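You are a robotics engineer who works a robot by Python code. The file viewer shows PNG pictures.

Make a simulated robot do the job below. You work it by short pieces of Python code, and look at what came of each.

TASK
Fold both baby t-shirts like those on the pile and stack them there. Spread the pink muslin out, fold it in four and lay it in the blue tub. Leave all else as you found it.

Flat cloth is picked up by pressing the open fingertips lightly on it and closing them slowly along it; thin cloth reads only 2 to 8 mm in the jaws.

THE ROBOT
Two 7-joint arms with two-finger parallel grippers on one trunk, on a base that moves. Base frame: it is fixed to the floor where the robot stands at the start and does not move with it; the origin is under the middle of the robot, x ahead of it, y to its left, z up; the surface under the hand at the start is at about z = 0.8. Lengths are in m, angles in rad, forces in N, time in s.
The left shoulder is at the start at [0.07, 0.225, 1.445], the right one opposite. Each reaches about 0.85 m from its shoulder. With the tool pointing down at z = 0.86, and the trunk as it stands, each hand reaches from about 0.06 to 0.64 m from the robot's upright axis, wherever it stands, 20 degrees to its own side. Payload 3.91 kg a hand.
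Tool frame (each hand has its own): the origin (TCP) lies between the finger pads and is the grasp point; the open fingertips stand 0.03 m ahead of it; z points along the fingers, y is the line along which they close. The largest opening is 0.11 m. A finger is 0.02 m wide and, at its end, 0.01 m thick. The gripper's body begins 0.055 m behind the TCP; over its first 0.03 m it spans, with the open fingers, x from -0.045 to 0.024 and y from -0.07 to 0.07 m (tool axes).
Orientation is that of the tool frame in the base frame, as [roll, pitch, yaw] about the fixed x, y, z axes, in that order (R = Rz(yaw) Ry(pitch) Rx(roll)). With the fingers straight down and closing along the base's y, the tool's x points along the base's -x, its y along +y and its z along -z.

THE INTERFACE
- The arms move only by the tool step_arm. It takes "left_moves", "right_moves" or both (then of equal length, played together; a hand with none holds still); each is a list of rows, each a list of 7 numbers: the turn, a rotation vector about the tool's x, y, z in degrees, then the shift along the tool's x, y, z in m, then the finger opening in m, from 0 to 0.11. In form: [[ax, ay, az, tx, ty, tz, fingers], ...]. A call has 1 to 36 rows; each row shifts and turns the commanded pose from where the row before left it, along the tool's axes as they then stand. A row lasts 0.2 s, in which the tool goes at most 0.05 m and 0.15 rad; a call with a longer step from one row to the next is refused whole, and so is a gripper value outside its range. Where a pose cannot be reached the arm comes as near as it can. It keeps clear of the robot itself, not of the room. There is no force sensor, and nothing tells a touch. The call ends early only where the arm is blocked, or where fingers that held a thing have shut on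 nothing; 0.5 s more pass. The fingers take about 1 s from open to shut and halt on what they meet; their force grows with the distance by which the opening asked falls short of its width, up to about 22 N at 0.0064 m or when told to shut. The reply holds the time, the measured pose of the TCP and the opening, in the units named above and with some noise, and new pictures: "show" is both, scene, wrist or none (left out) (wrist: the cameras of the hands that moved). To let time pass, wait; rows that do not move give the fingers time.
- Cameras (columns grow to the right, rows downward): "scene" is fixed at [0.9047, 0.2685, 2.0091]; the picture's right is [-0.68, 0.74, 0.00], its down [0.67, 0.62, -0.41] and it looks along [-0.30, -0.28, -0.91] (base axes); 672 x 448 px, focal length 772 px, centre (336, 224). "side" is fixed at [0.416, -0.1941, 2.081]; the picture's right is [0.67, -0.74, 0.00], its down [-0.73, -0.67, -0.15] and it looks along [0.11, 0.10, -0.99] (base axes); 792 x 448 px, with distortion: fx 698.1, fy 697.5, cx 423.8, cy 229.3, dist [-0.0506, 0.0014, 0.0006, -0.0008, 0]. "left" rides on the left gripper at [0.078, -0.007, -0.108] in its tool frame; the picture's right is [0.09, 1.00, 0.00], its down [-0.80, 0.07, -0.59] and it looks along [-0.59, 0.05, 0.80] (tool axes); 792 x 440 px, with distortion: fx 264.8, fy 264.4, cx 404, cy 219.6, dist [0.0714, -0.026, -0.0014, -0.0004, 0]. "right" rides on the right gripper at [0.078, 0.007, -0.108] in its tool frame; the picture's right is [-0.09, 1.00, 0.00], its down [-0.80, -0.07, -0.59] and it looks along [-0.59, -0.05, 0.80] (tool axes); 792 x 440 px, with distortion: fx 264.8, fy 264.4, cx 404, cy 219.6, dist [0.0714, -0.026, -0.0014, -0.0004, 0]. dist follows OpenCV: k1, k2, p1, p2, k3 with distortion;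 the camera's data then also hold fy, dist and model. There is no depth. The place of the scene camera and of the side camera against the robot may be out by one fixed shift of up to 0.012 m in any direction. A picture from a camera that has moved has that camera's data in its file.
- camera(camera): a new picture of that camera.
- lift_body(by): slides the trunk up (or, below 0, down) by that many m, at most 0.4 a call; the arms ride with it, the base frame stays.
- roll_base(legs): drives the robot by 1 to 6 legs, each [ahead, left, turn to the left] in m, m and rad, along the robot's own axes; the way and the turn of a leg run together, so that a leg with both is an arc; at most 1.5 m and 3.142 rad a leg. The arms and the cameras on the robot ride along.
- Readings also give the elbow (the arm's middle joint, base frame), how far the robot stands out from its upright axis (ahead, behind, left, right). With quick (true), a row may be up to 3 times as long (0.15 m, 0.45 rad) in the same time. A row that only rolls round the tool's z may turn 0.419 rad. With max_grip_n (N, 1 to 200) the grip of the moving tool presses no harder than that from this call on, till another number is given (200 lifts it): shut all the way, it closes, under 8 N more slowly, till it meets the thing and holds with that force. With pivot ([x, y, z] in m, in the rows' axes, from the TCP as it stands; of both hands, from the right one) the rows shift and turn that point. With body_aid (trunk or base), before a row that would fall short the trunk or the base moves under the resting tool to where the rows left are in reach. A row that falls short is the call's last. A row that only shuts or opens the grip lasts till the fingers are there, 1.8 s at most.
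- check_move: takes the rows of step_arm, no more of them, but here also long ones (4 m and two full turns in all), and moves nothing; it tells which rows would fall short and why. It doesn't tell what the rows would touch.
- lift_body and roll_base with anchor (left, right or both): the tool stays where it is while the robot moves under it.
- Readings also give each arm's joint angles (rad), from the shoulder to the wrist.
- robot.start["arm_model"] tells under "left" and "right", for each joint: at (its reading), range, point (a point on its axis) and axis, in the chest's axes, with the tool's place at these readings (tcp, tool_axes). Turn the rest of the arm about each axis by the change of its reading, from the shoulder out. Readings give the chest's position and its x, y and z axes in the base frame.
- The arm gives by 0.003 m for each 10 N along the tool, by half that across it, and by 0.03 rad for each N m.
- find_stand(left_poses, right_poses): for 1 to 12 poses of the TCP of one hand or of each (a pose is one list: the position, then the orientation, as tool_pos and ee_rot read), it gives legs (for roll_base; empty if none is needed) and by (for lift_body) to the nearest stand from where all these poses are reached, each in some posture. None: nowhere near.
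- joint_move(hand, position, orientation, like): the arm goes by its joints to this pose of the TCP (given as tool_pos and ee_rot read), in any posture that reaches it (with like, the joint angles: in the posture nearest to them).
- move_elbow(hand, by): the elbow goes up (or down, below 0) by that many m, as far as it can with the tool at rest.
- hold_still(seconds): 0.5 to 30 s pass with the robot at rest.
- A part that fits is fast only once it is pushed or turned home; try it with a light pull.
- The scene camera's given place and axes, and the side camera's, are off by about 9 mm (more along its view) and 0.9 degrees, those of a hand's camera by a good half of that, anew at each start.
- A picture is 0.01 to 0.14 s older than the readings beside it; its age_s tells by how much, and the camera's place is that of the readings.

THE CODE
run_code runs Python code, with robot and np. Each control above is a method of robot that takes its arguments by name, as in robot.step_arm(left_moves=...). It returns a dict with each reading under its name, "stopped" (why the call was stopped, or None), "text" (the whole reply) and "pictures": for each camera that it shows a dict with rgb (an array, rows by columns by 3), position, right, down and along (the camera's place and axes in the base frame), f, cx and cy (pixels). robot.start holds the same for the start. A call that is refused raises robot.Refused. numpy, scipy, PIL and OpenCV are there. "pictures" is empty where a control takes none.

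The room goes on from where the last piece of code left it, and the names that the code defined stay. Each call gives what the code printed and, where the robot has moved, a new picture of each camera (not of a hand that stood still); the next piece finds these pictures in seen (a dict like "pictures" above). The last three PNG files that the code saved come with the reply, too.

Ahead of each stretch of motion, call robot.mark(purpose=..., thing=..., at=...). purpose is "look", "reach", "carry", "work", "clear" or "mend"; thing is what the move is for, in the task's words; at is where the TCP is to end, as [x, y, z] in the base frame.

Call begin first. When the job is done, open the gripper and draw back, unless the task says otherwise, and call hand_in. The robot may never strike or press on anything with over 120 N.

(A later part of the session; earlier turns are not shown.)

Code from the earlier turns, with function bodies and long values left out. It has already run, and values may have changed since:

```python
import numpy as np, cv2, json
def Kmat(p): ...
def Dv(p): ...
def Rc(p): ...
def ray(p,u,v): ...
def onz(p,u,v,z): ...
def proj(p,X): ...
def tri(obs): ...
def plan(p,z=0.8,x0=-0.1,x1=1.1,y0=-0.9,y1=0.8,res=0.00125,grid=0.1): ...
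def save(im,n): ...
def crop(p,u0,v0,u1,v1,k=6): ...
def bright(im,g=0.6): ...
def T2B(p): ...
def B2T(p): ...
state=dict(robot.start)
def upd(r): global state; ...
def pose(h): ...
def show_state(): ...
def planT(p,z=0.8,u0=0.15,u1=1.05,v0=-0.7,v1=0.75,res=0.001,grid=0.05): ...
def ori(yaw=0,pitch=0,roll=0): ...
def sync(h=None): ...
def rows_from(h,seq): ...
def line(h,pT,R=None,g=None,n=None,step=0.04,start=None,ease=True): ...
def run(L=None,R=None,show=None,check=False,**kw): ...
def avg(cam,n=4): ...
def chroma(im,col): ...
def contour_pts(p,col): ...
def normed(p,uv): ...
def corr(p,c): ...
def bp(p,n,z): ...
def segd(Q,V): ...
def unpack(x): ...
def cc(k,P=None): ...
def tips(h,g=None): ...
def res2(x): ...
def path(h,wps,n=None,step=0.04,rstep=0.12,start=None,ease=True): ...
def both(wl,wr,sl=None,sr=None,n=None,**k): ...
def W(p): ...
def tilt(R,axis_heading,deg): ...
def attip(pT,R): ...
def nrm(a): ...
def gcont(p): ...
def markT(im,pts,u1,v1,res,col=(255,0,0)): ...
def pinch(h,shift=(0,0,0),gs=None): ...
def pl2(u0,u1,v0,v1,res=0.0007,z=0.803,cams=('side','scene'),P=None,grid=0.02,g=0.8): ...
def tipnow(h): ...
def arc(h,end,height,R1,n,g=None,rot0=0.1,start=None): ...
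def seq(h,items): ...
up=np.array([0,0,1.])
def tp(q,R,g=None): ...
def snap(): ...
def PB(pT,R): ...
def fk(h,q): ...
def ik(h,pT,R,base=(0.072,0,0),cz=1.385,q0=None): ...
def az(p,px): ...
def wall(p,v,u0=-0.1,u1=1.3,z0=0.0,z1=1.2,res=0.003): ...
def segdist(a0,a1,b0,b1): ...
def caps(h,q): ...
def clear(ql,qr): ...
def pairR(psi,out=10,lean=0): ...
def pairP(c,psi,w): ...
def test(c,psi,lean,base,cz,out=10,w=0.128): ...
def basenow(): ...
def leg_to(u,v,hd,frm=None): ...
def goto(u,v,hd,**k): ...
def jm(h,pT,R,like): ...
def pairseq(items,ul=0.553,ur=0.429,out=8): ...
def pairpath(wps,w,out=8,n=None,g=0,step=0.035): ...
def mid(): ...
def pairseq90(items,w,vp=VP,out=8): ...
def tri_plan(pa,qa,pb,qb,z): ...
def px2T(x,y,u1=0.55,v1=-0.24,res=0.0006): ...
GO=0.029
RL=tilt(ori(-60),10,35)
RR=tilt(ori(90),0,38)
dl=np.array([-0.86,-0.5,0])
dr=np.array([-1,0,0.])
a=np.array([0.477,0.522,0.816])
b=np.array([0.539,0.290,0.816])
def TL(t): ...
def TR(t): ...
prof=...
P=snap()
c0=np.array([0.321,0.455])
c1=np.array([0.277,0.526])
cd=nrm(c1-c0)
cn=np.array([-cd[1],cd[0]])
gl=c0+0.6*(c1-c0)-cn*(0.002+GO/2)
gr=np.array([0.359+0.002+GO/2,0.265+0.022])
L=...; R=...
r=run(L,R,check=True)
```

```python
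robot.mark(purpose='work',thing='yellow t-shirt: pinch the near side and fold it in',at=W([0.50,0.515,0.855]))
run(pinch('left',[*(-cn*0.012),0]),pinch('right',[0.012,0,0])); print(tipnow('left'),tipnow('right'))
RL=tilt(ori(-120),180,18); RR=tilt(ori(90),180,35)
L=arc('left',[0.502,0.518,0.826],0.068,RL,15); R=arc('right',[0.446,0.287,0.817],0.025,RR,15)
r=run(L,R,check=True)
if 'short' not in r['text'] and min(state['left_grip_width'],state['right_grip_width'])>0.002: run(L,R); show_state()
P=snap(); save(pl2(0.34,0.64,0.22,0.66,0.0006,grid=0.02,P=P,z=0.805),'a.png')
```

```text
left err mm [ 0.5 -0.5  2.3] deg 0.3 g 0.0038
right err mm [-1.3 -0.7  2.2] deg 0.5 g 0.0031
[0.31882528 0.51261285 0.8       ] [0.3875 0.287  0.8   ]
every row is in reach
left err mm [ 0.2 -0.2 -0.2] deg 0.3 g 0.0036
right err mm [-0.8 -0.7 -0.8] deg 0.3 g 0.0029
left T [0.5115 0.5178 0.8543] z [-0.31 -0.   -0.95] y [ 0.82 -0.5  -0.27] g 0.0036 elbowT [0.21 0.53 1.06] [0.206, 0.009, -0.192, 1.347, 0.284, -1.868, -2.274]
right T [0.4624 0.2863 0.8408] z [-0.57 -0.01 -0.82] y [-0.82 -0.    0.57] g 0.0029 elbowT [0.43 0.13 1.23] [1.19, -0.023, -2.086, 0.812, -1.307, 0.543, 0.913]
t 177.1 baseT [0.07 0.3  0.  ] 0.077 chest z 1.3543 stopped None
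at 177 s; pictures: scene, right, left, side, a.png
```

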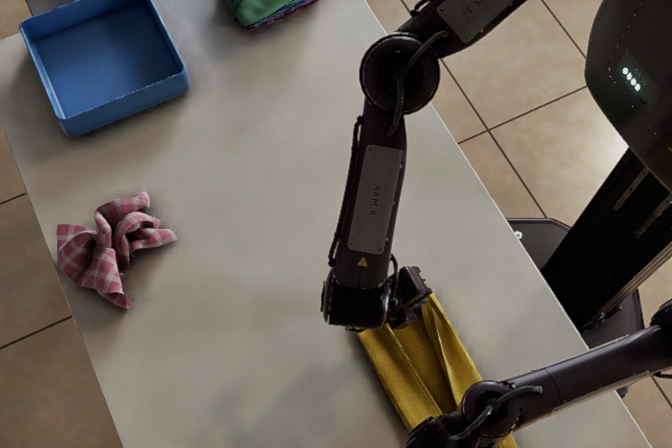

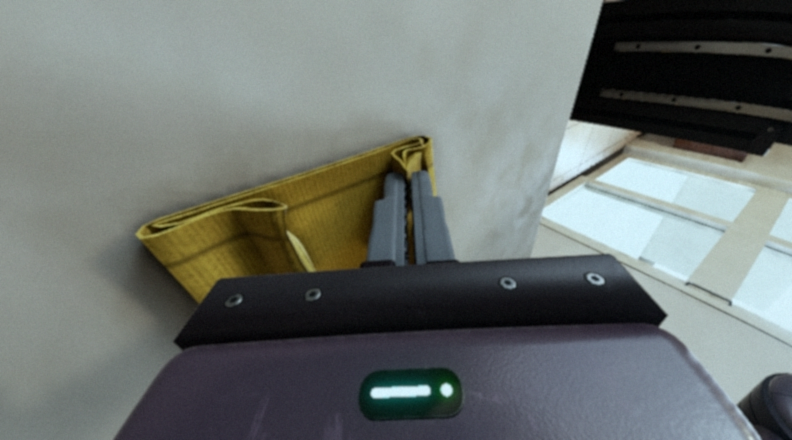

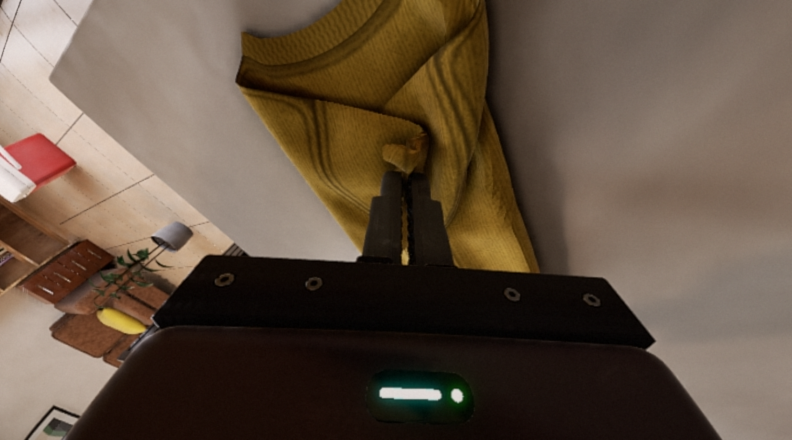

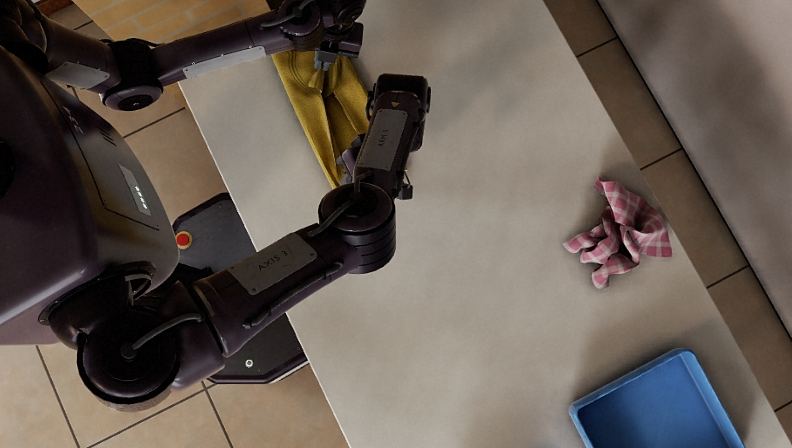

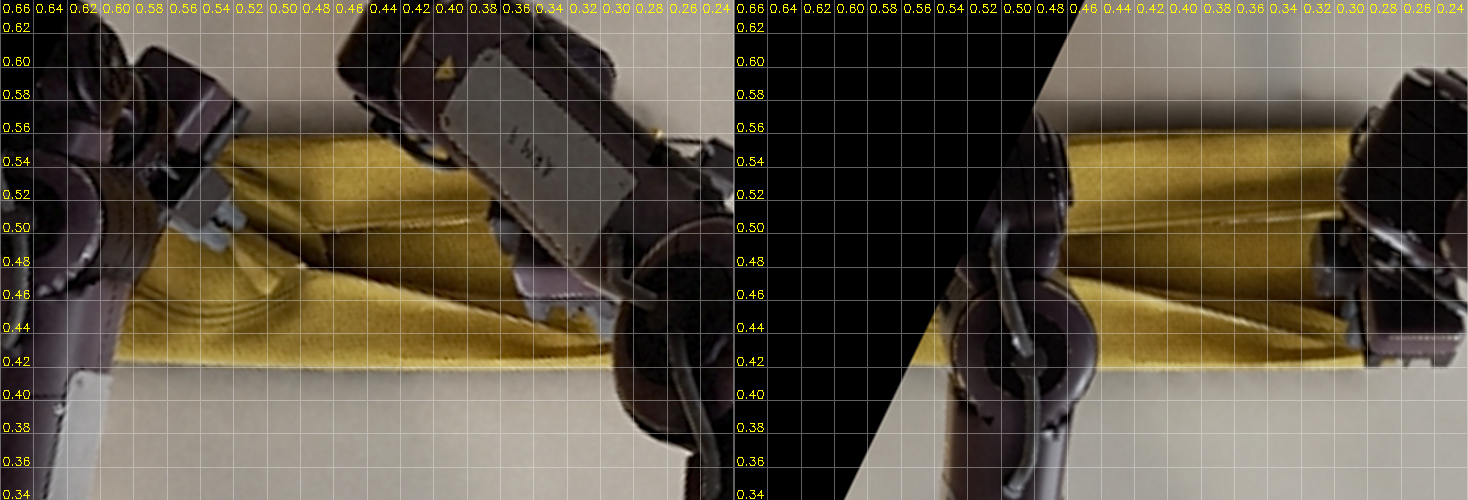

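```python
robot.mark(purpose='clear',thing='yellow t-shirt: let go of the near side',at=W([0.54,0.49,0.90]))
dl=np.array([0.86,-0.5,0]); dr=np.array([1,0,0.])
a=np.array([0.502,0.518,0.825]); b=np.array([0.448,0.287,0.816])
def TL(t): return tilt(ori(-120),180,t)
def TR(t): return tilt(ori(90),180,t)
prof=[(0,0,1,0),(0,0,1,0.02),(0,0.002,1,0.02),(0.001,0.003,0.97,0.02),(0.008,0.003,0.87,0.02),(0.018,0.003,0.72,0.02),(0.029,0.005,0.55,0.02),(0.039,0.011,0.36,0.02),(0.045,0.024,0.17,0.024),(0.046,0.042,0,0.029)]
L=seq('left',[(a+dl*s_+up*h_,TL(18*f),g_) for s_,h_,f,g_ in prof]); R=seq('right',[(b+dr*s_+up*h_,TR(35*f),g_) for s_,h_,f,g_ in prof])
r=run(L,R,check=True)
if 'short' not in r['text']: run(L,R); show_state()
P={k:avg(k,2) for k in('left','right','scene','side')}
save(np.hstack([bright(planT(cc(k,P),0.805,0.38,0.60,0.22,0.66,0.0006,0.02),0.7) for k in('left','right')]),'a.png')
save(pl2(0.38,0.60,0.22,0.66,0.0006,grid=0.02,P=P,z=0.805),'b.png')
```

```text
every row is in reach
left err mm [ 0.7 -0.4 -0.6] deg 0.5 g 0.0286
right err mm [-0.4 -1.8 -0.8] deg 0.4 g 0.0288
left T [0.5423 0.4946 0.8964] z [-0.01 -0.   -1.  ] y [ 0.87 -0.5  -0.  ] g 0.0286 elbowT [0.18 0.53 1.06] [0.12, 0.009, -0.243, 1.593, 0.298, -1.716, -2.225]
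right T [0.4936 0.2852 0.8872] z [-0.  0. -1.] y [-1. -0.  0.] g 0.0288 elbowT [0.45 0.03 1.29] [1.361, 0.298, -1.988, 1.567, -1.086, -0.199, 1.332]
t 180.3 baseT [0.07 0.3  0.  ] 0.077 chest z 1.3541 stopped None
at 180 s; pictures: scene, right, left, side, a.png, b.png
```

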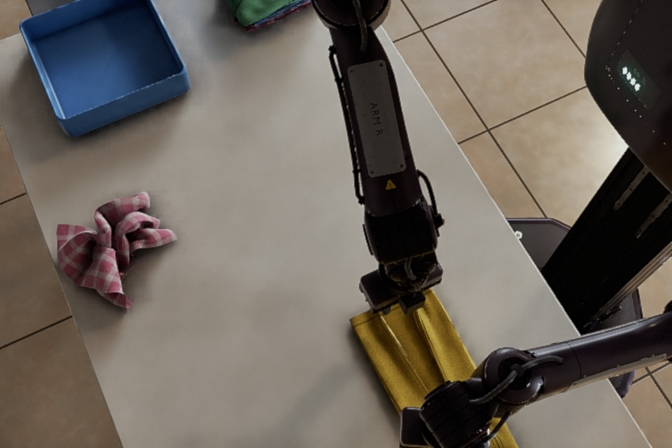

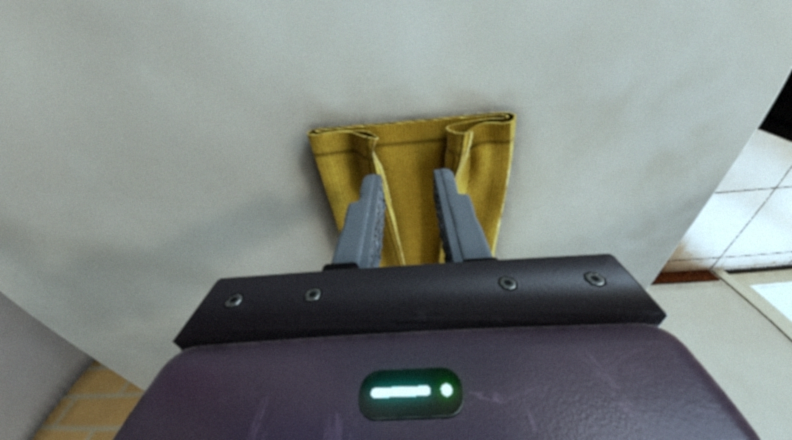

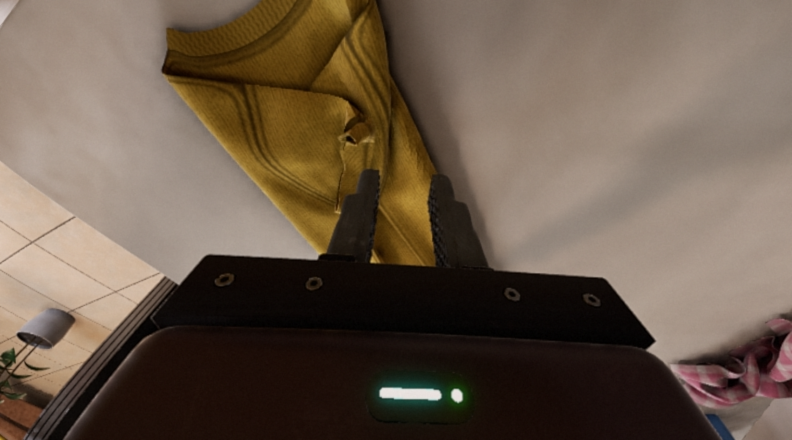

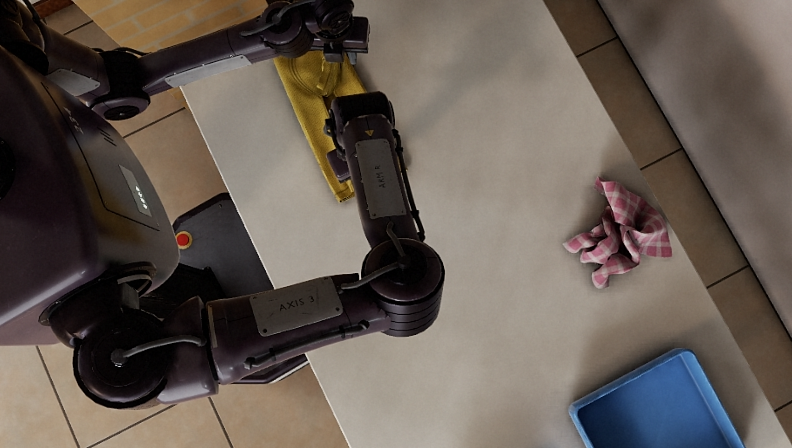

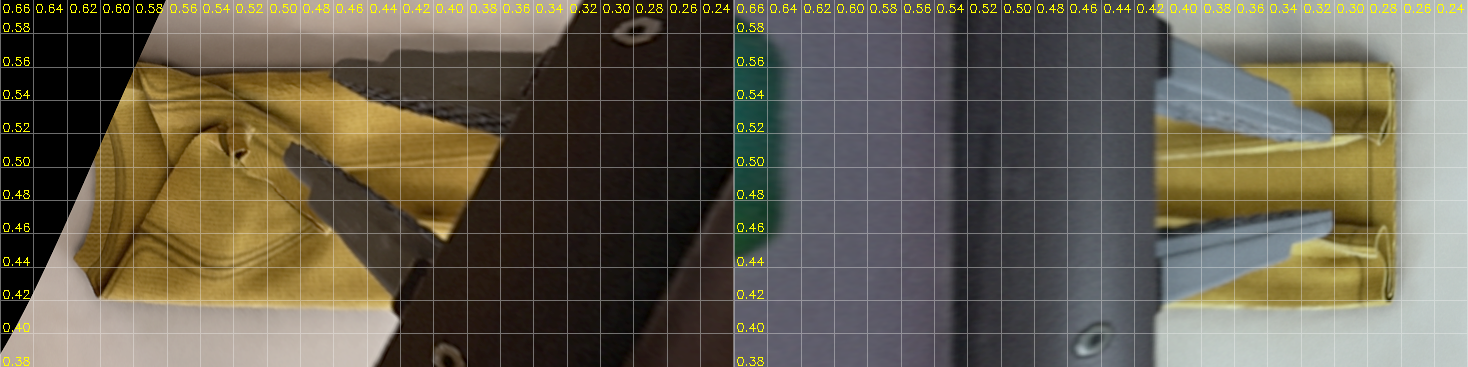

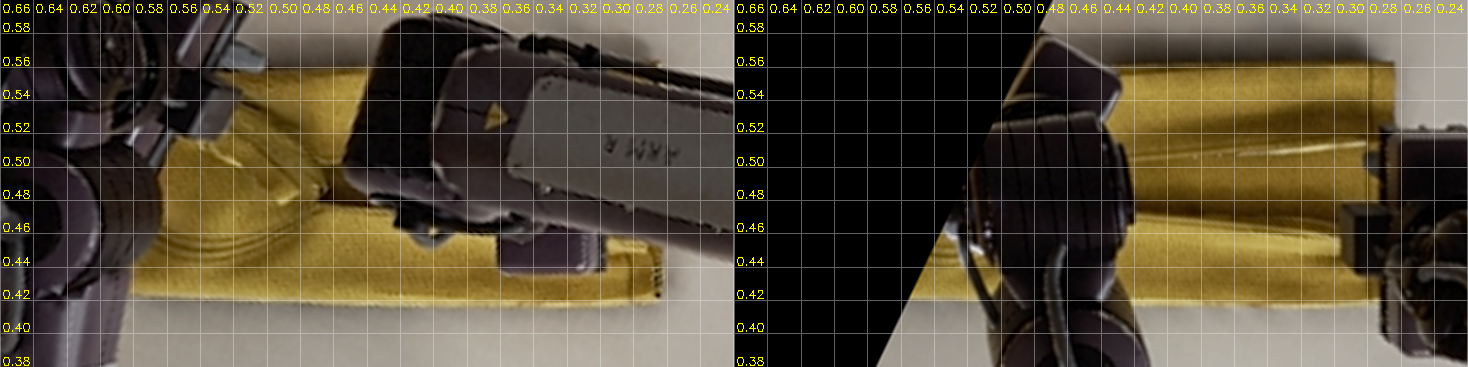

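```python
robot.mark(purpose='work',thing='yellow t-shirt: smooth the cuff and slide the strip to the middle of the table',at=W([0.49,-0.142,0.835]))
RL0=ori(-120); RR0=ori(90)
a=np.array([0.474,0.514,0.8])
L=path('left',[tp(a+dl*0.02+up*0.06,RL0,0.005),tp(a+up*0.042,RL0,0),tp(a+up*0.021,RL0,0)],n=6)
L+=seq('left',[(a+dl*s_+up*h_,RL0,0) for s_,h_ in((0.008,0.019),(0.02,0.018),(0.034,0.017),(0.048,0.017),(0.062,0.018),(0.074,0.028),(0.08,0.05),(0.08,0.08))])
R=path('right',[tp([0.49,0.292,0.845],RR0,0.10),tp([0.49,0.292,0.82],RR0,0.104)],n=9)+seq('right',[([0.49,0.292,z_],RR0,0.104) for z_ in(0.812,0.806,0.803,0.8025,0.8025)])
r=run(L,R,check=True)
if 'short' not in r['text']: run(L,R); show_state()
```

```text
every row is in reach
left err mm [ 0.3  0.1 -0.8] deg 0.3 g 0.0
right err mm [-0.8 -1.7  1.7] deg 0.2 g 0.1044
left T [0.5431 0.4741 0.9092] z [-0.  0. -1.] y [ 0.87 -0.5  -0.  ] g 0.0 elbowT [0.19 0.53 1.06] [0.136, 0.007, -0.29, 1.613, 0.255, -1.747, -2.135]
right T [0.4892 0.2903 0.8342] z [ 0. -0. -1.] y [-1. -0. -0.] g 0.1044 elbowT [0.44 0.05 1.25] [1.253, 0.23, -2.03, 1.414, -1.0, -0.23, 1.264]
t 183.6 baseT [0.07 0.3  0.  ] 0.077 chest z 1.3541 stopped None
at 184 s; pictures: scene, right, left, side
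```

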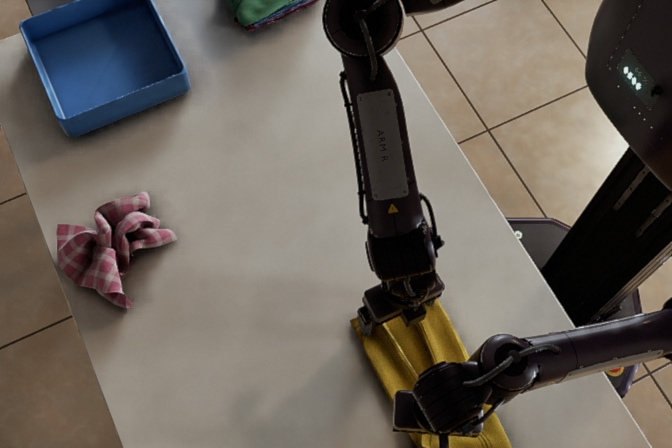

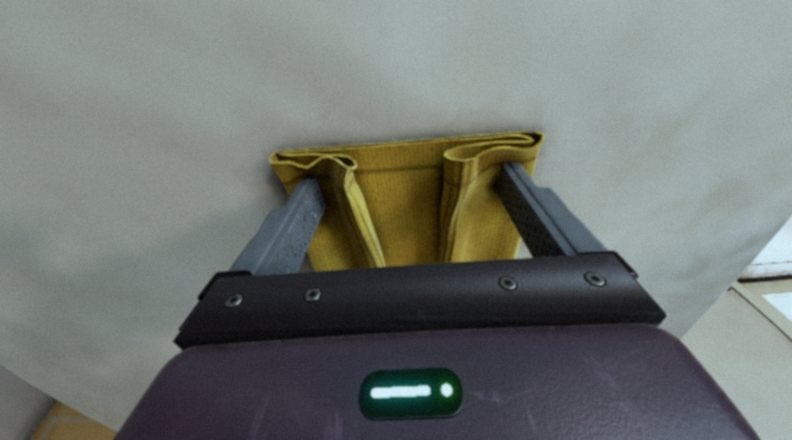

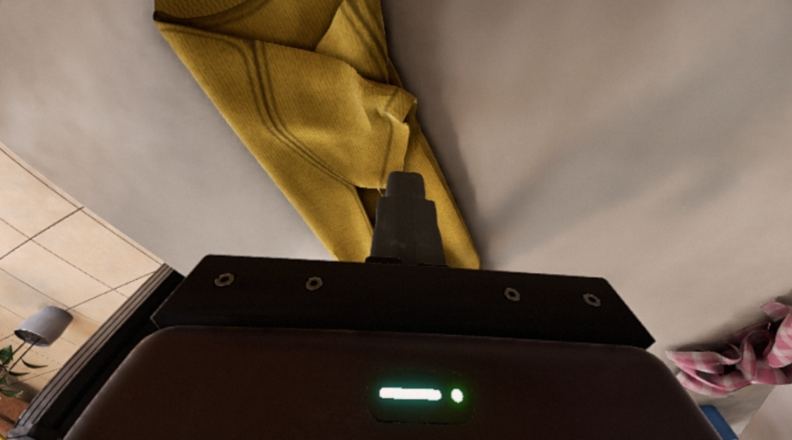

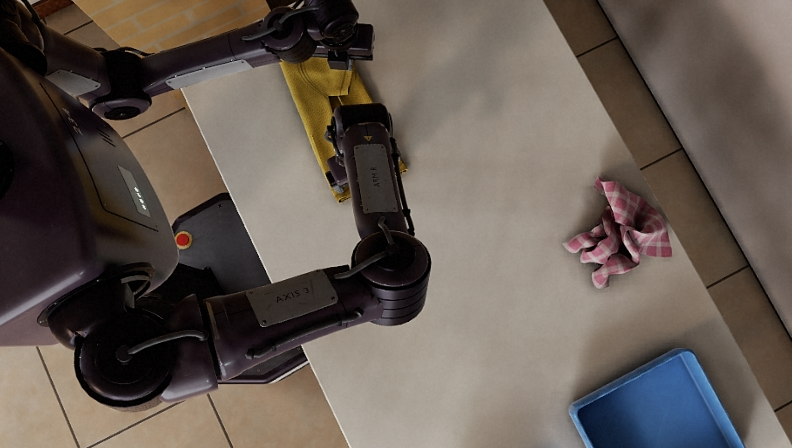

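```python
R=path('right',[tp([0.49,-0.148,0.8025],RR0)],step=0.03); r=run(R=R,check=True); print(len(R))
if 'short' not in r['text']:
    DR=R; run(R=DR[:5]); show_state()
```

```text
every row is in reach
17
right err mm [-0.2 -0.3  1.7] deg 0.5 g 0.1044
left T [0.5428 0.4732 0.9092] z [-0.  0. -1.] y [ 0.87 -0.5  -0.  ] g 0.0 elbowT [0.19 0.53 1.06] [0.134, 0.005, -0.29, 1.611, 0.255, -1.747, -2.135]
right T [0.4898 0.1749 0.8342] z [-0.    0.01 -1.  ] y [-1. -0.  0.] g 0.1044 elbowT [ 0.42 -0.04  1.28] [1.309, 0.562, -2.115, 1.614, -0.887, -0.248, 1.1]
t 185.3 baseT [0.07 0.3  0.  ] 0.077 chest z 1.3542 stopped None
at 186 s; pictures: scene, right, side
```

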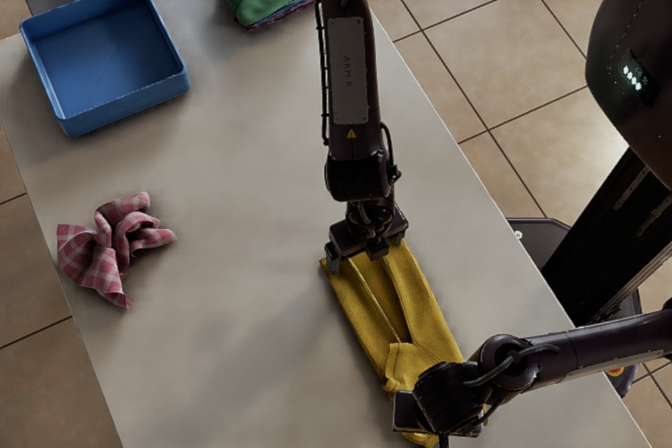

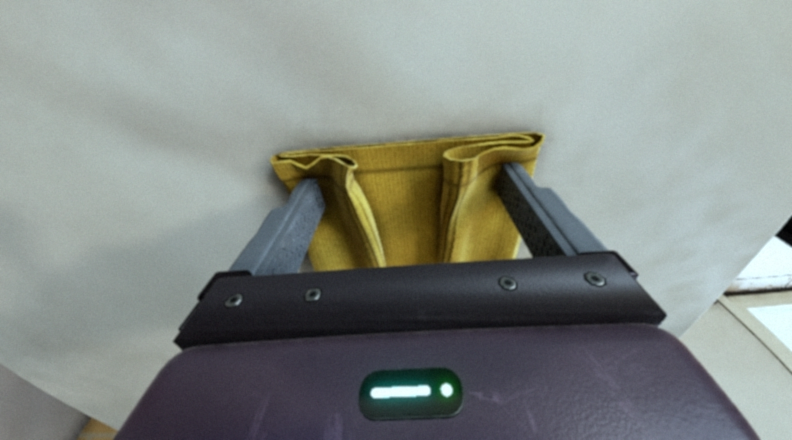

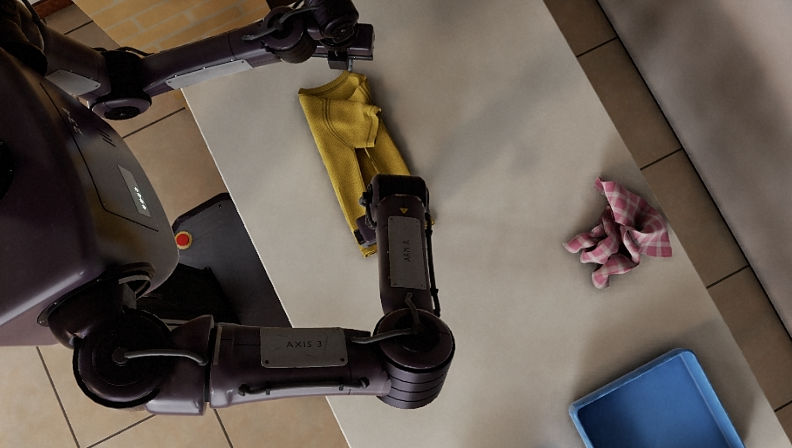

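```python
q=np.array([0.49,-0.148,0.8])
R=DR[5:]+seq('right',[(q+up*h_,RR0,g_) for h_,g_ in((0.008,0.104),(0.011,0.088),(0.011,0.072),(0.0105,0.056),(0.010,0.04),(0.010,0.026),(0.010,0.026),(0.012,0.026),(0.028,0.026))])+seq('right',[(q+[-0.005,0.01,0.055],ori(86),0.03),(q+[-0.015,0.03,0.08],ori(80),0.034)])
r=run(R=R,check=True)
if 'short' not in r['text']: run(R=R); show_state()
P={k:avg(k,3) for k in('scene','side')}
save(pl2(0.38,0.60,-0.22,0.22,0.0006,grid=0.02,P=P,z=0.805),'b.png')
```

```text
every row is in reach
right err mm [ 2.  -0.6 -1.6] deg 0.6 g 0.0336
left T [0.5431 0.4733 0.9094] z [-0.01  0.   -1.  ] y [ 0.87 -0.5  -0.01] g 0.0 elbowT [0.19 0.53 1.06] [0.134, 0.005, -0.286, 1.609, 0.255, -1.744, -2.138]
right T [ 0.477  -0.1186  0.9084] z [-0.    0.01 -1.  ] y [-0.99  0.16  0.  ] g 0.0336 elbowT [ 0.25 -0.2   1.34] [1.384, 1.396, -1.983, 1.7, -0.979, -0.103, 0.522]
t 196.2 baseT [0.07 0.3  0.  ] 0.077 chest z 1.3552 stopped None
at 196 s; pictures: scene, right, side, b.png
```

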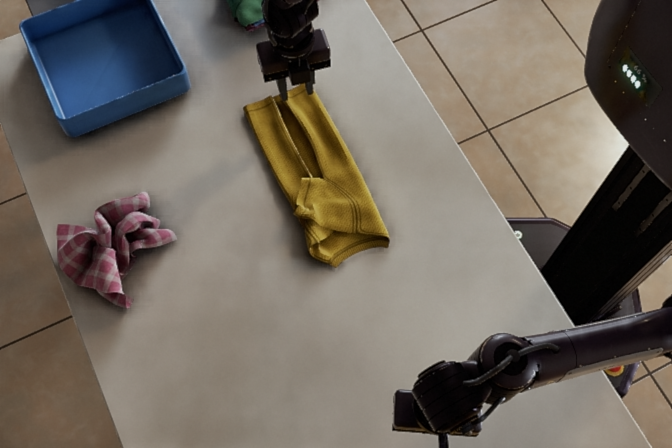

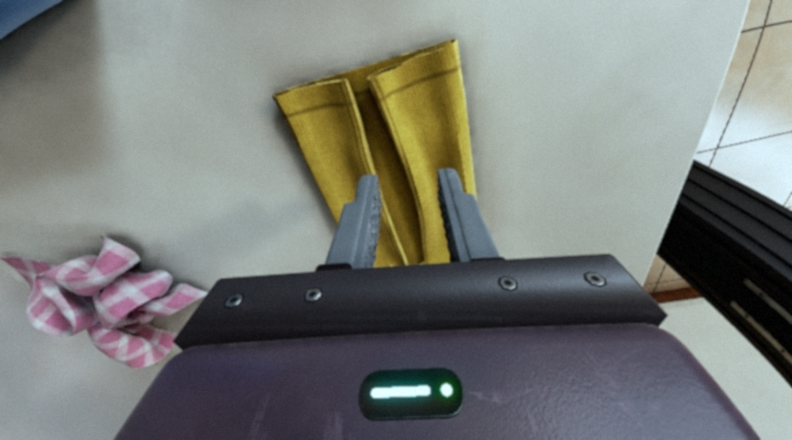

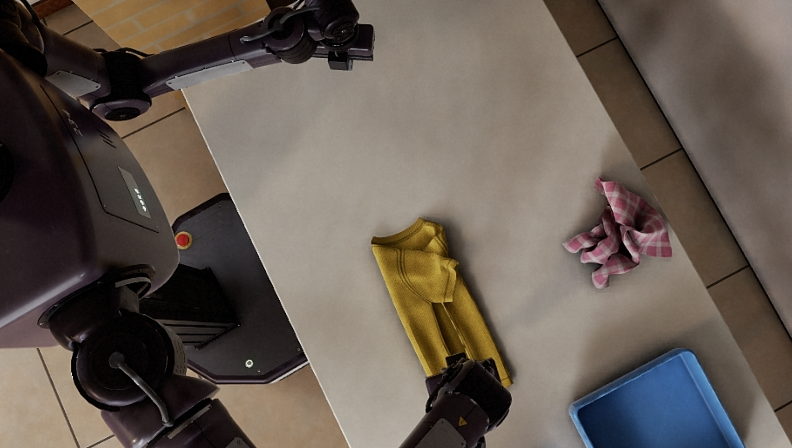

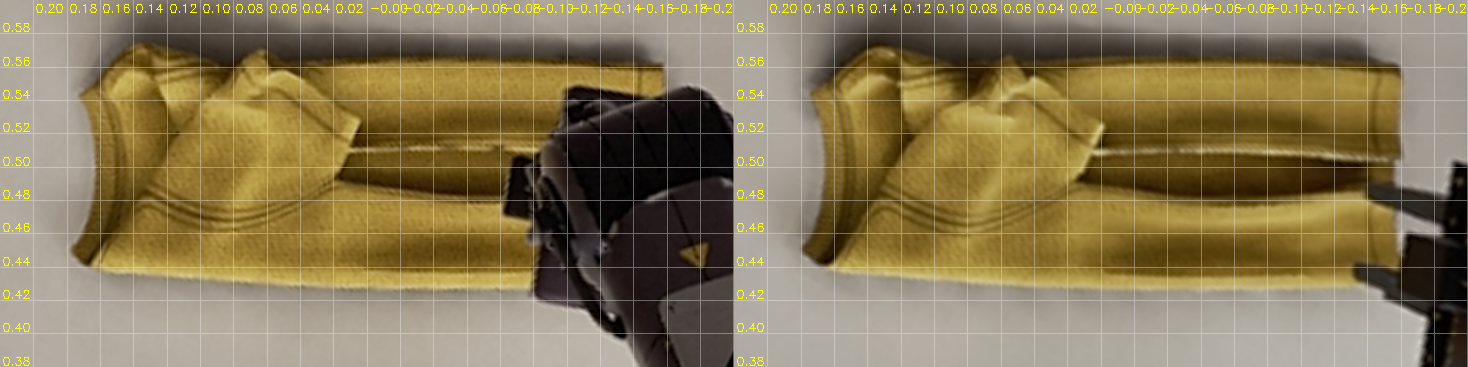

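```python
robot.mark(purpose='mend',thing='yellow t-shirt: widen the near shoulder',at=W([0.50,0.138,0.836]))
R0=ori(90)
R=path('right',[tp([0.50,0.06,0.88],R0,0.005),tp([0.515,0.137,0.845],R0,0)])
r=run(R=R,check=True)
if 'short' not in r['text']: run(R=R); show_state()
P={'right':avg('right',3)}
im=crop(P['right'],280,90,540,270,5).copy()
for zz,col in((0.803,(255,0,0)),(0.82,(0,255,255))):
    for du in(-0.01,0.01):
        for dv_ in(-0.01,0.01):
            u,v=proj(cc('right',P),T2B([0.515+du,0.137+dv_,zz]))[0]; cv2.circle(im,(int((u-280+.5)*5),int((v-90+.5)*5)),4,col,-1)
save(bright(im,0.8),'a.png')
```

```text
every row is in reach
right err mm [ 1.6 -1.5 -0.9] deg 0.3 g 0.0
left T [0.5433 0.4736 0.9094] z [-0.01  0.   -1.  ] y [ 0.87 -0.5  -0.01] g 0.0 elbowT [0.19 0.53 1.06] [0.134, 0.007, -0.29, 1.614, 0.255, -1.747, -2.135]
right T [0.5166 0.1355 0.8741] z [-0.01 -0.   -1.  ] y [-1.    0.    0.01] g 0.0 elbowT [ 0.4  -0.08  1.29] [1.312, 0.721, -1.955, 1.651, -1.031, -0.236, 0.979]
t 198.9 baseT [0.07 0.3  0.  ] 0.077 chest z 1.3544 stopped None
at 199 s; pictures: scene, right, side, a.png
```

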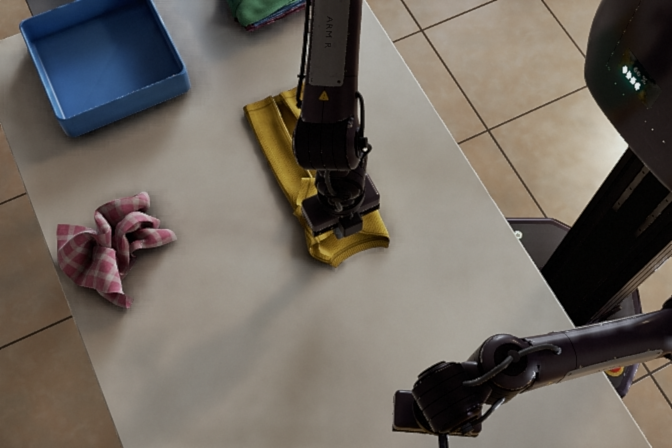

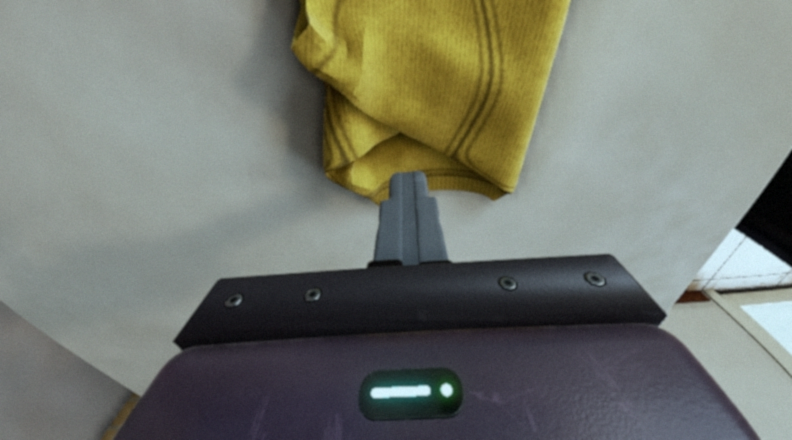

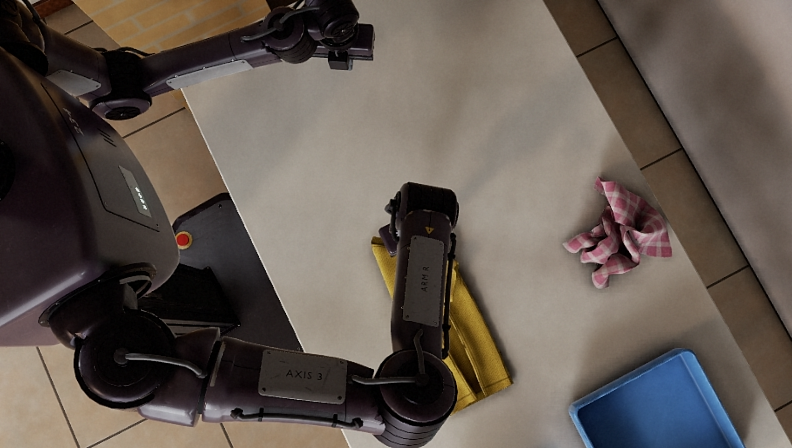

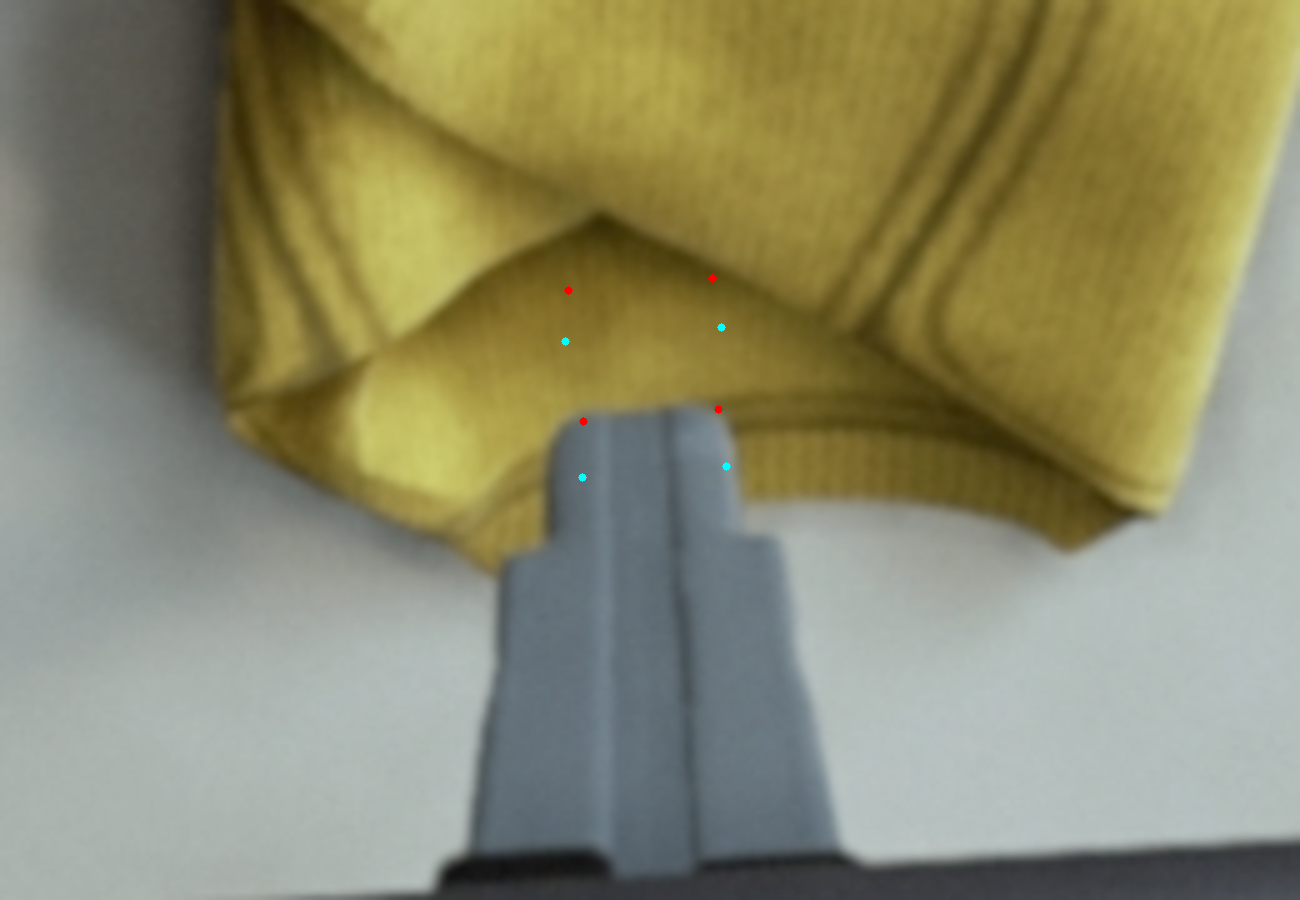

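```python
it=[([0.514,0.139,0.826],R0,0),([0.514,0.139,0.812],R0,0),([0.514,0.139,0.8052],R0,0)]
for t in np.arange(1,9)/8: it.append(([0.514-0.018*t,0.139,0.8052],R0,0.09*t))
it.append(it[-1])
run(R=seq('right',it)); show_state()
```

```text
right err mm [ 0.6 -1.1 -0.7] deg 0.3 g 0.0895
left T [0.5431 0.4734 0.9094] z [-0.01  0.   -1.  ] y [ 0.87 -0.5  -0.01] g 0.0 elbowT [0.19 0.53 1.06] [0.134, 0.007, -0.29, 1.614, 0.255, -1.747, -2.135]
right T [0.4966 0.1379 0.8345] z [-0.  0. -1.] y [-1. -0.  0.] g 0.0895 elbowT [ 0.4  -0.08  1.27] [1.236, 0.693, -1.998, 1.614, -0.93, -0.281, 0.958]
t 201.4 baseT [0.07 0.3  0.  ] 0.077 chest z 1.3542 stopped None
at 201 s; pictures: scene, right, side
```

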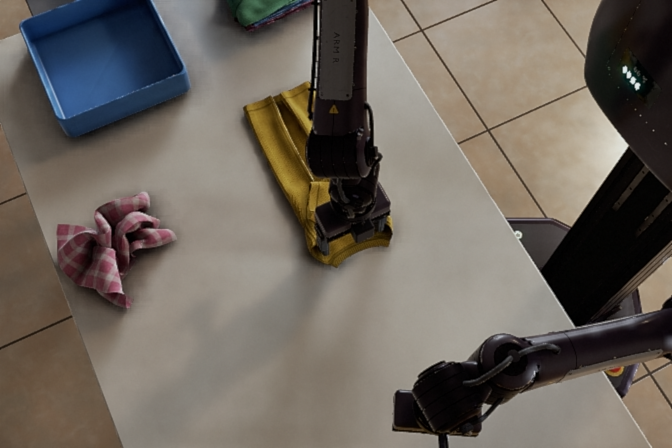

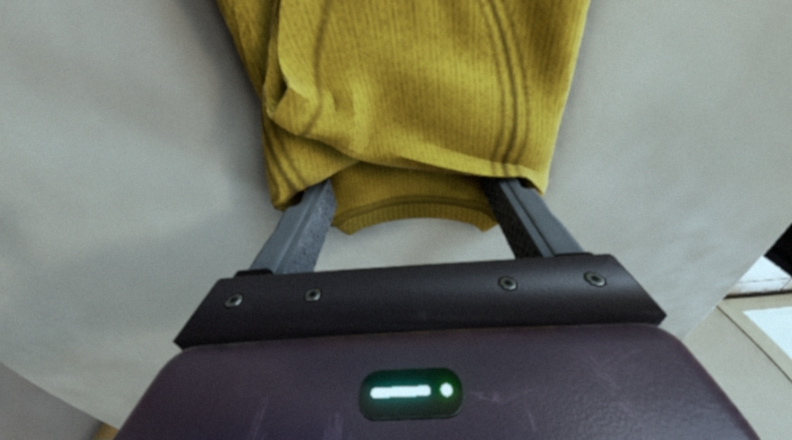

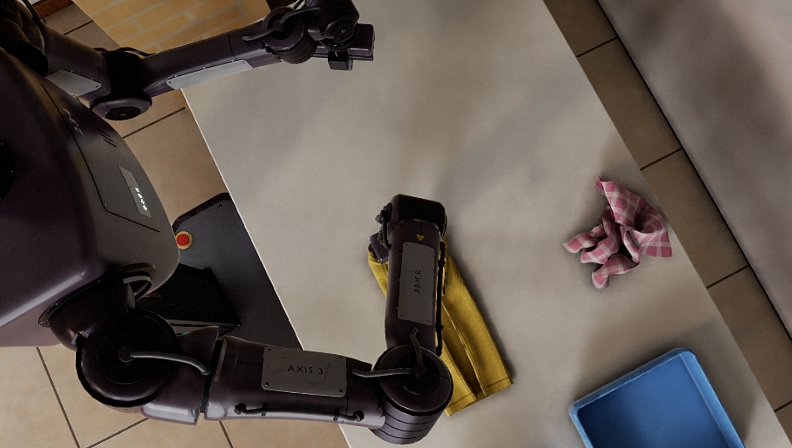

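```python
robot.mark(purpose='reach',thing='yellow t-shirt, both shoulders',at=W([0.497,0.14,0.83]))
it=[([0.496,0.145,0.807],R0,0.08),([0.496,0.157,0.809],R0,0.072),([0.496,0.17,0.818],R0,0.06),([0.495,0.178,0.84],R0,0.048),([0.492,0.185,0.868],ori(86),0.036),([0.49,0.19,0.895],ori(80),0.036)]
R=seq('right',it); r=run(R=R,check=True)
if 'short' not in r['text']: run(R=R)
goto(0.104,0.297,-24.5); show_state()
P={k:avg(k,3) for k in('scene','side','left','right')}
save(np.hstack([bright(planT(cc(k,P),0.805,0.39,0.61,0.0,0.2,0.0004,0.02),0.7) for k in('side','scene','right')]),'a.png')
```

```text
every row is in reach
right err mm [ 0.5 -0.9 -0.1] deg 0.3 g 0.036
base [ 0.109  0.3   -0.428] None
left T [0.6023 0.2227 0.9092] z [-0.  0. -1.] y [ 0.51 -0.86 -0.01] g 0.0 elbowT [0.32 0.44 1.06] [0.133, 0.007, -0.29, 1.613, 0.255, -1.747, -2.135]
right T [ 0.4183 -0.0015  0.9242] z [ 0.  0. -1.] y [-0.78  0.62  0.  ] g 0.036 elbowT [ 0.23 -0.19  1.3 ] [1.353, 0.661, -1.866, 1.81, -1.187, -0.267, 1.365]
t 205.1 baseT [0.109 0.3   0.   ] -0.428 chest z 1.3548 stopped None
at 205 s; pictures: scene, right, left, side, a.png
```

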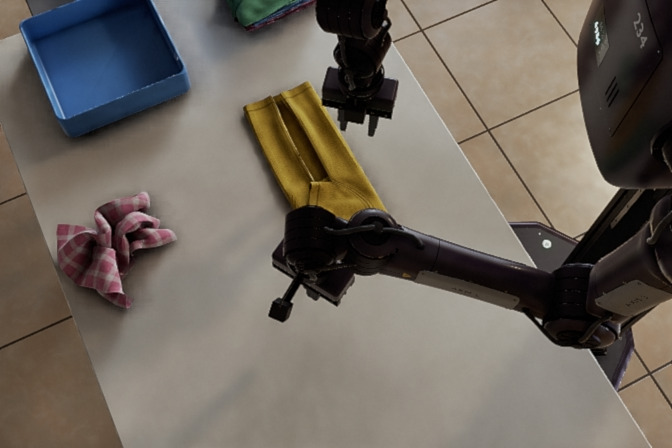

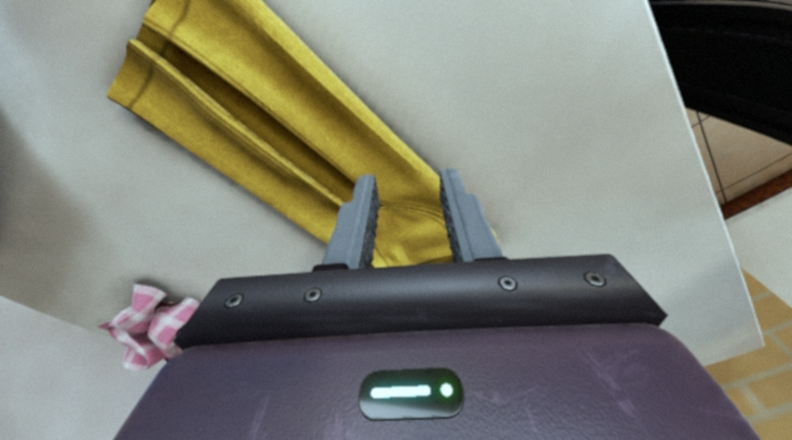

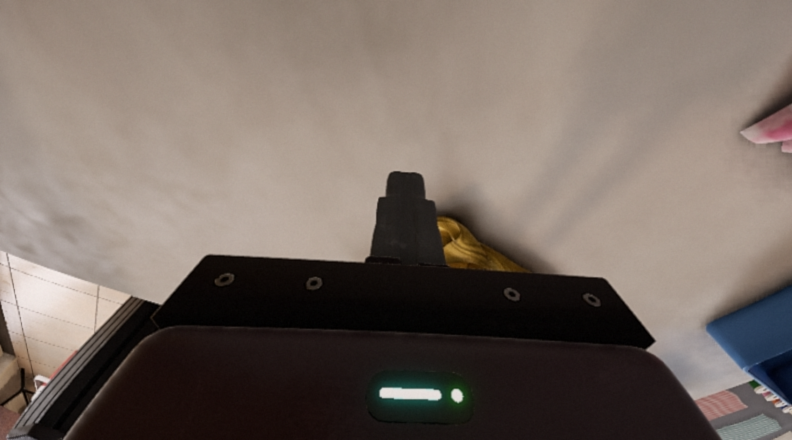

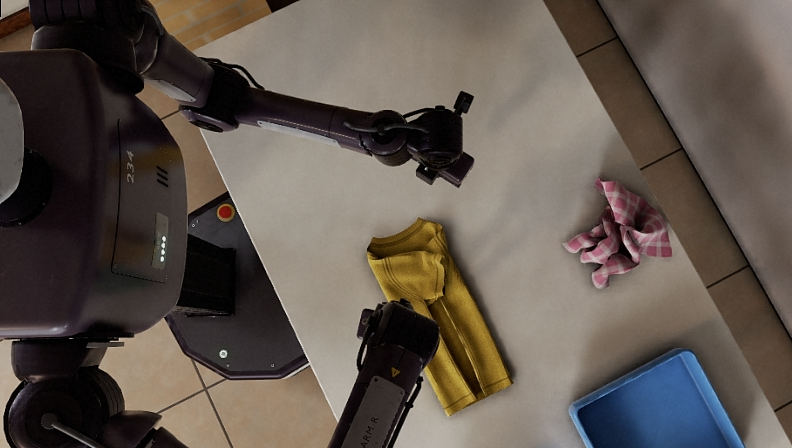

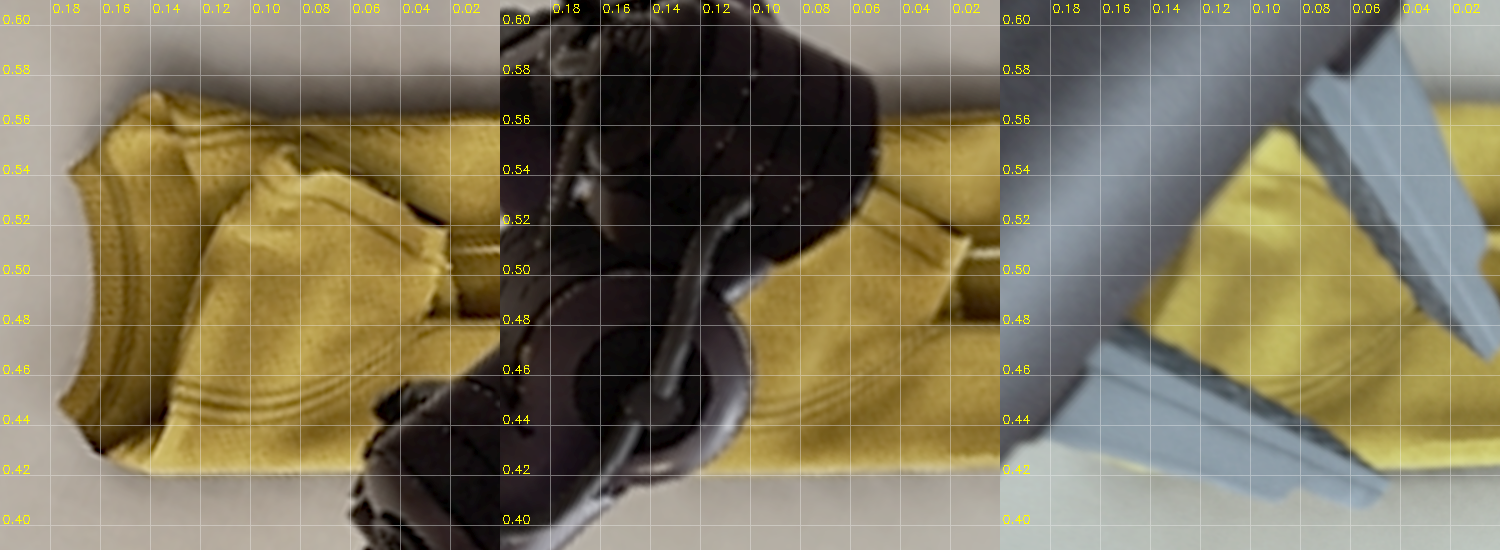

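```python
b=basenow(); bb=(b[0],b[1],np.degrees(b[2]))
Rl2,Rr2=pairR(0,8,-7)
pr=attip([0.425,0.14,0.89],Rr2); qr=ik('right',pr,Rr2,bb,1.355,[0.1,0.2,-0.4,1.5,0,-1.5,0.]); print(qr)
try: jm('right',pr,Rr2,qr[0])
except robot.Refused as e: print(e)
show_state()
GO=0.035
gl=np.array([0.556,0.140,0.8025]); gr=np.array([0.436,0.148,0.8025])
L,R=both([tp(gl+[0.008,0.012,0.062],Rl2,GO),tp(gl+[0,0,0.035],Rl2,GO)],[tp(gr+[-0.002,0,0.06],Rr2,GO),tp(gr+[0,0,0.035],Rr2,GO)],step=0.025)
r=run(L+path('left',[tp(gl,Rl2)],start=L[-1],n=3),R+path('right',[tp(gr,Rr2)],start=R[-1],n=3),check=True)
if 'short' not in r['text']: run(L,R); show_state()
P={k:avg(k,2) for k in('left','right')}
save(np.hstack([markT(bright(planT(cc(k,P),0.804,0.39,0.61,0.04,0.22,0.0003,0.02),0.7),[B2T(t) for h in('left','right') for t in tips(h)],0.61,0.22,0.0003) for k in('left','right')]),'a.png')
```

```text
(array([-0.  ,  0.22, -0.81,  1.92, -0.13, -1.68,  0.52]), np.float64(0.0), np.float64(0.0))
right None
left T [0.6025 0.2225 0.9093] z [-0.  0. -1.] y [ 0.51 -0.86 -0.  ] g 0.0 elbowT [0.32 0.44 1.06] [0.136, 0.005, -0.288, 1.607, 0.255, -1.744, -2.136]
right T [0.4212 0.1437 0.9199] z [ 0.14 -0.12 -0.98] y [ 0.    0.99 -0.12] g 0.036 elbowT [0.07 0.01 1.06] [-0.002, 0.216, -0.81, 1.929, -0.183, -1.684, 0.569]
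t 208.3 baseT [0.11 0.3  0.  ] -0.428 chest z 1.3552 stopped None
left hand would fall short: row 5, 6, 7, 9, 10 (row 5: the arm would meet the robot's body; short by 0.014 m and 0.122 rad; another posture of the arm reaches the last pose; with body_aid the robot looks for a place from which the rows are in reach)
at 208 s; pictures: scene, right, side, a.png
```

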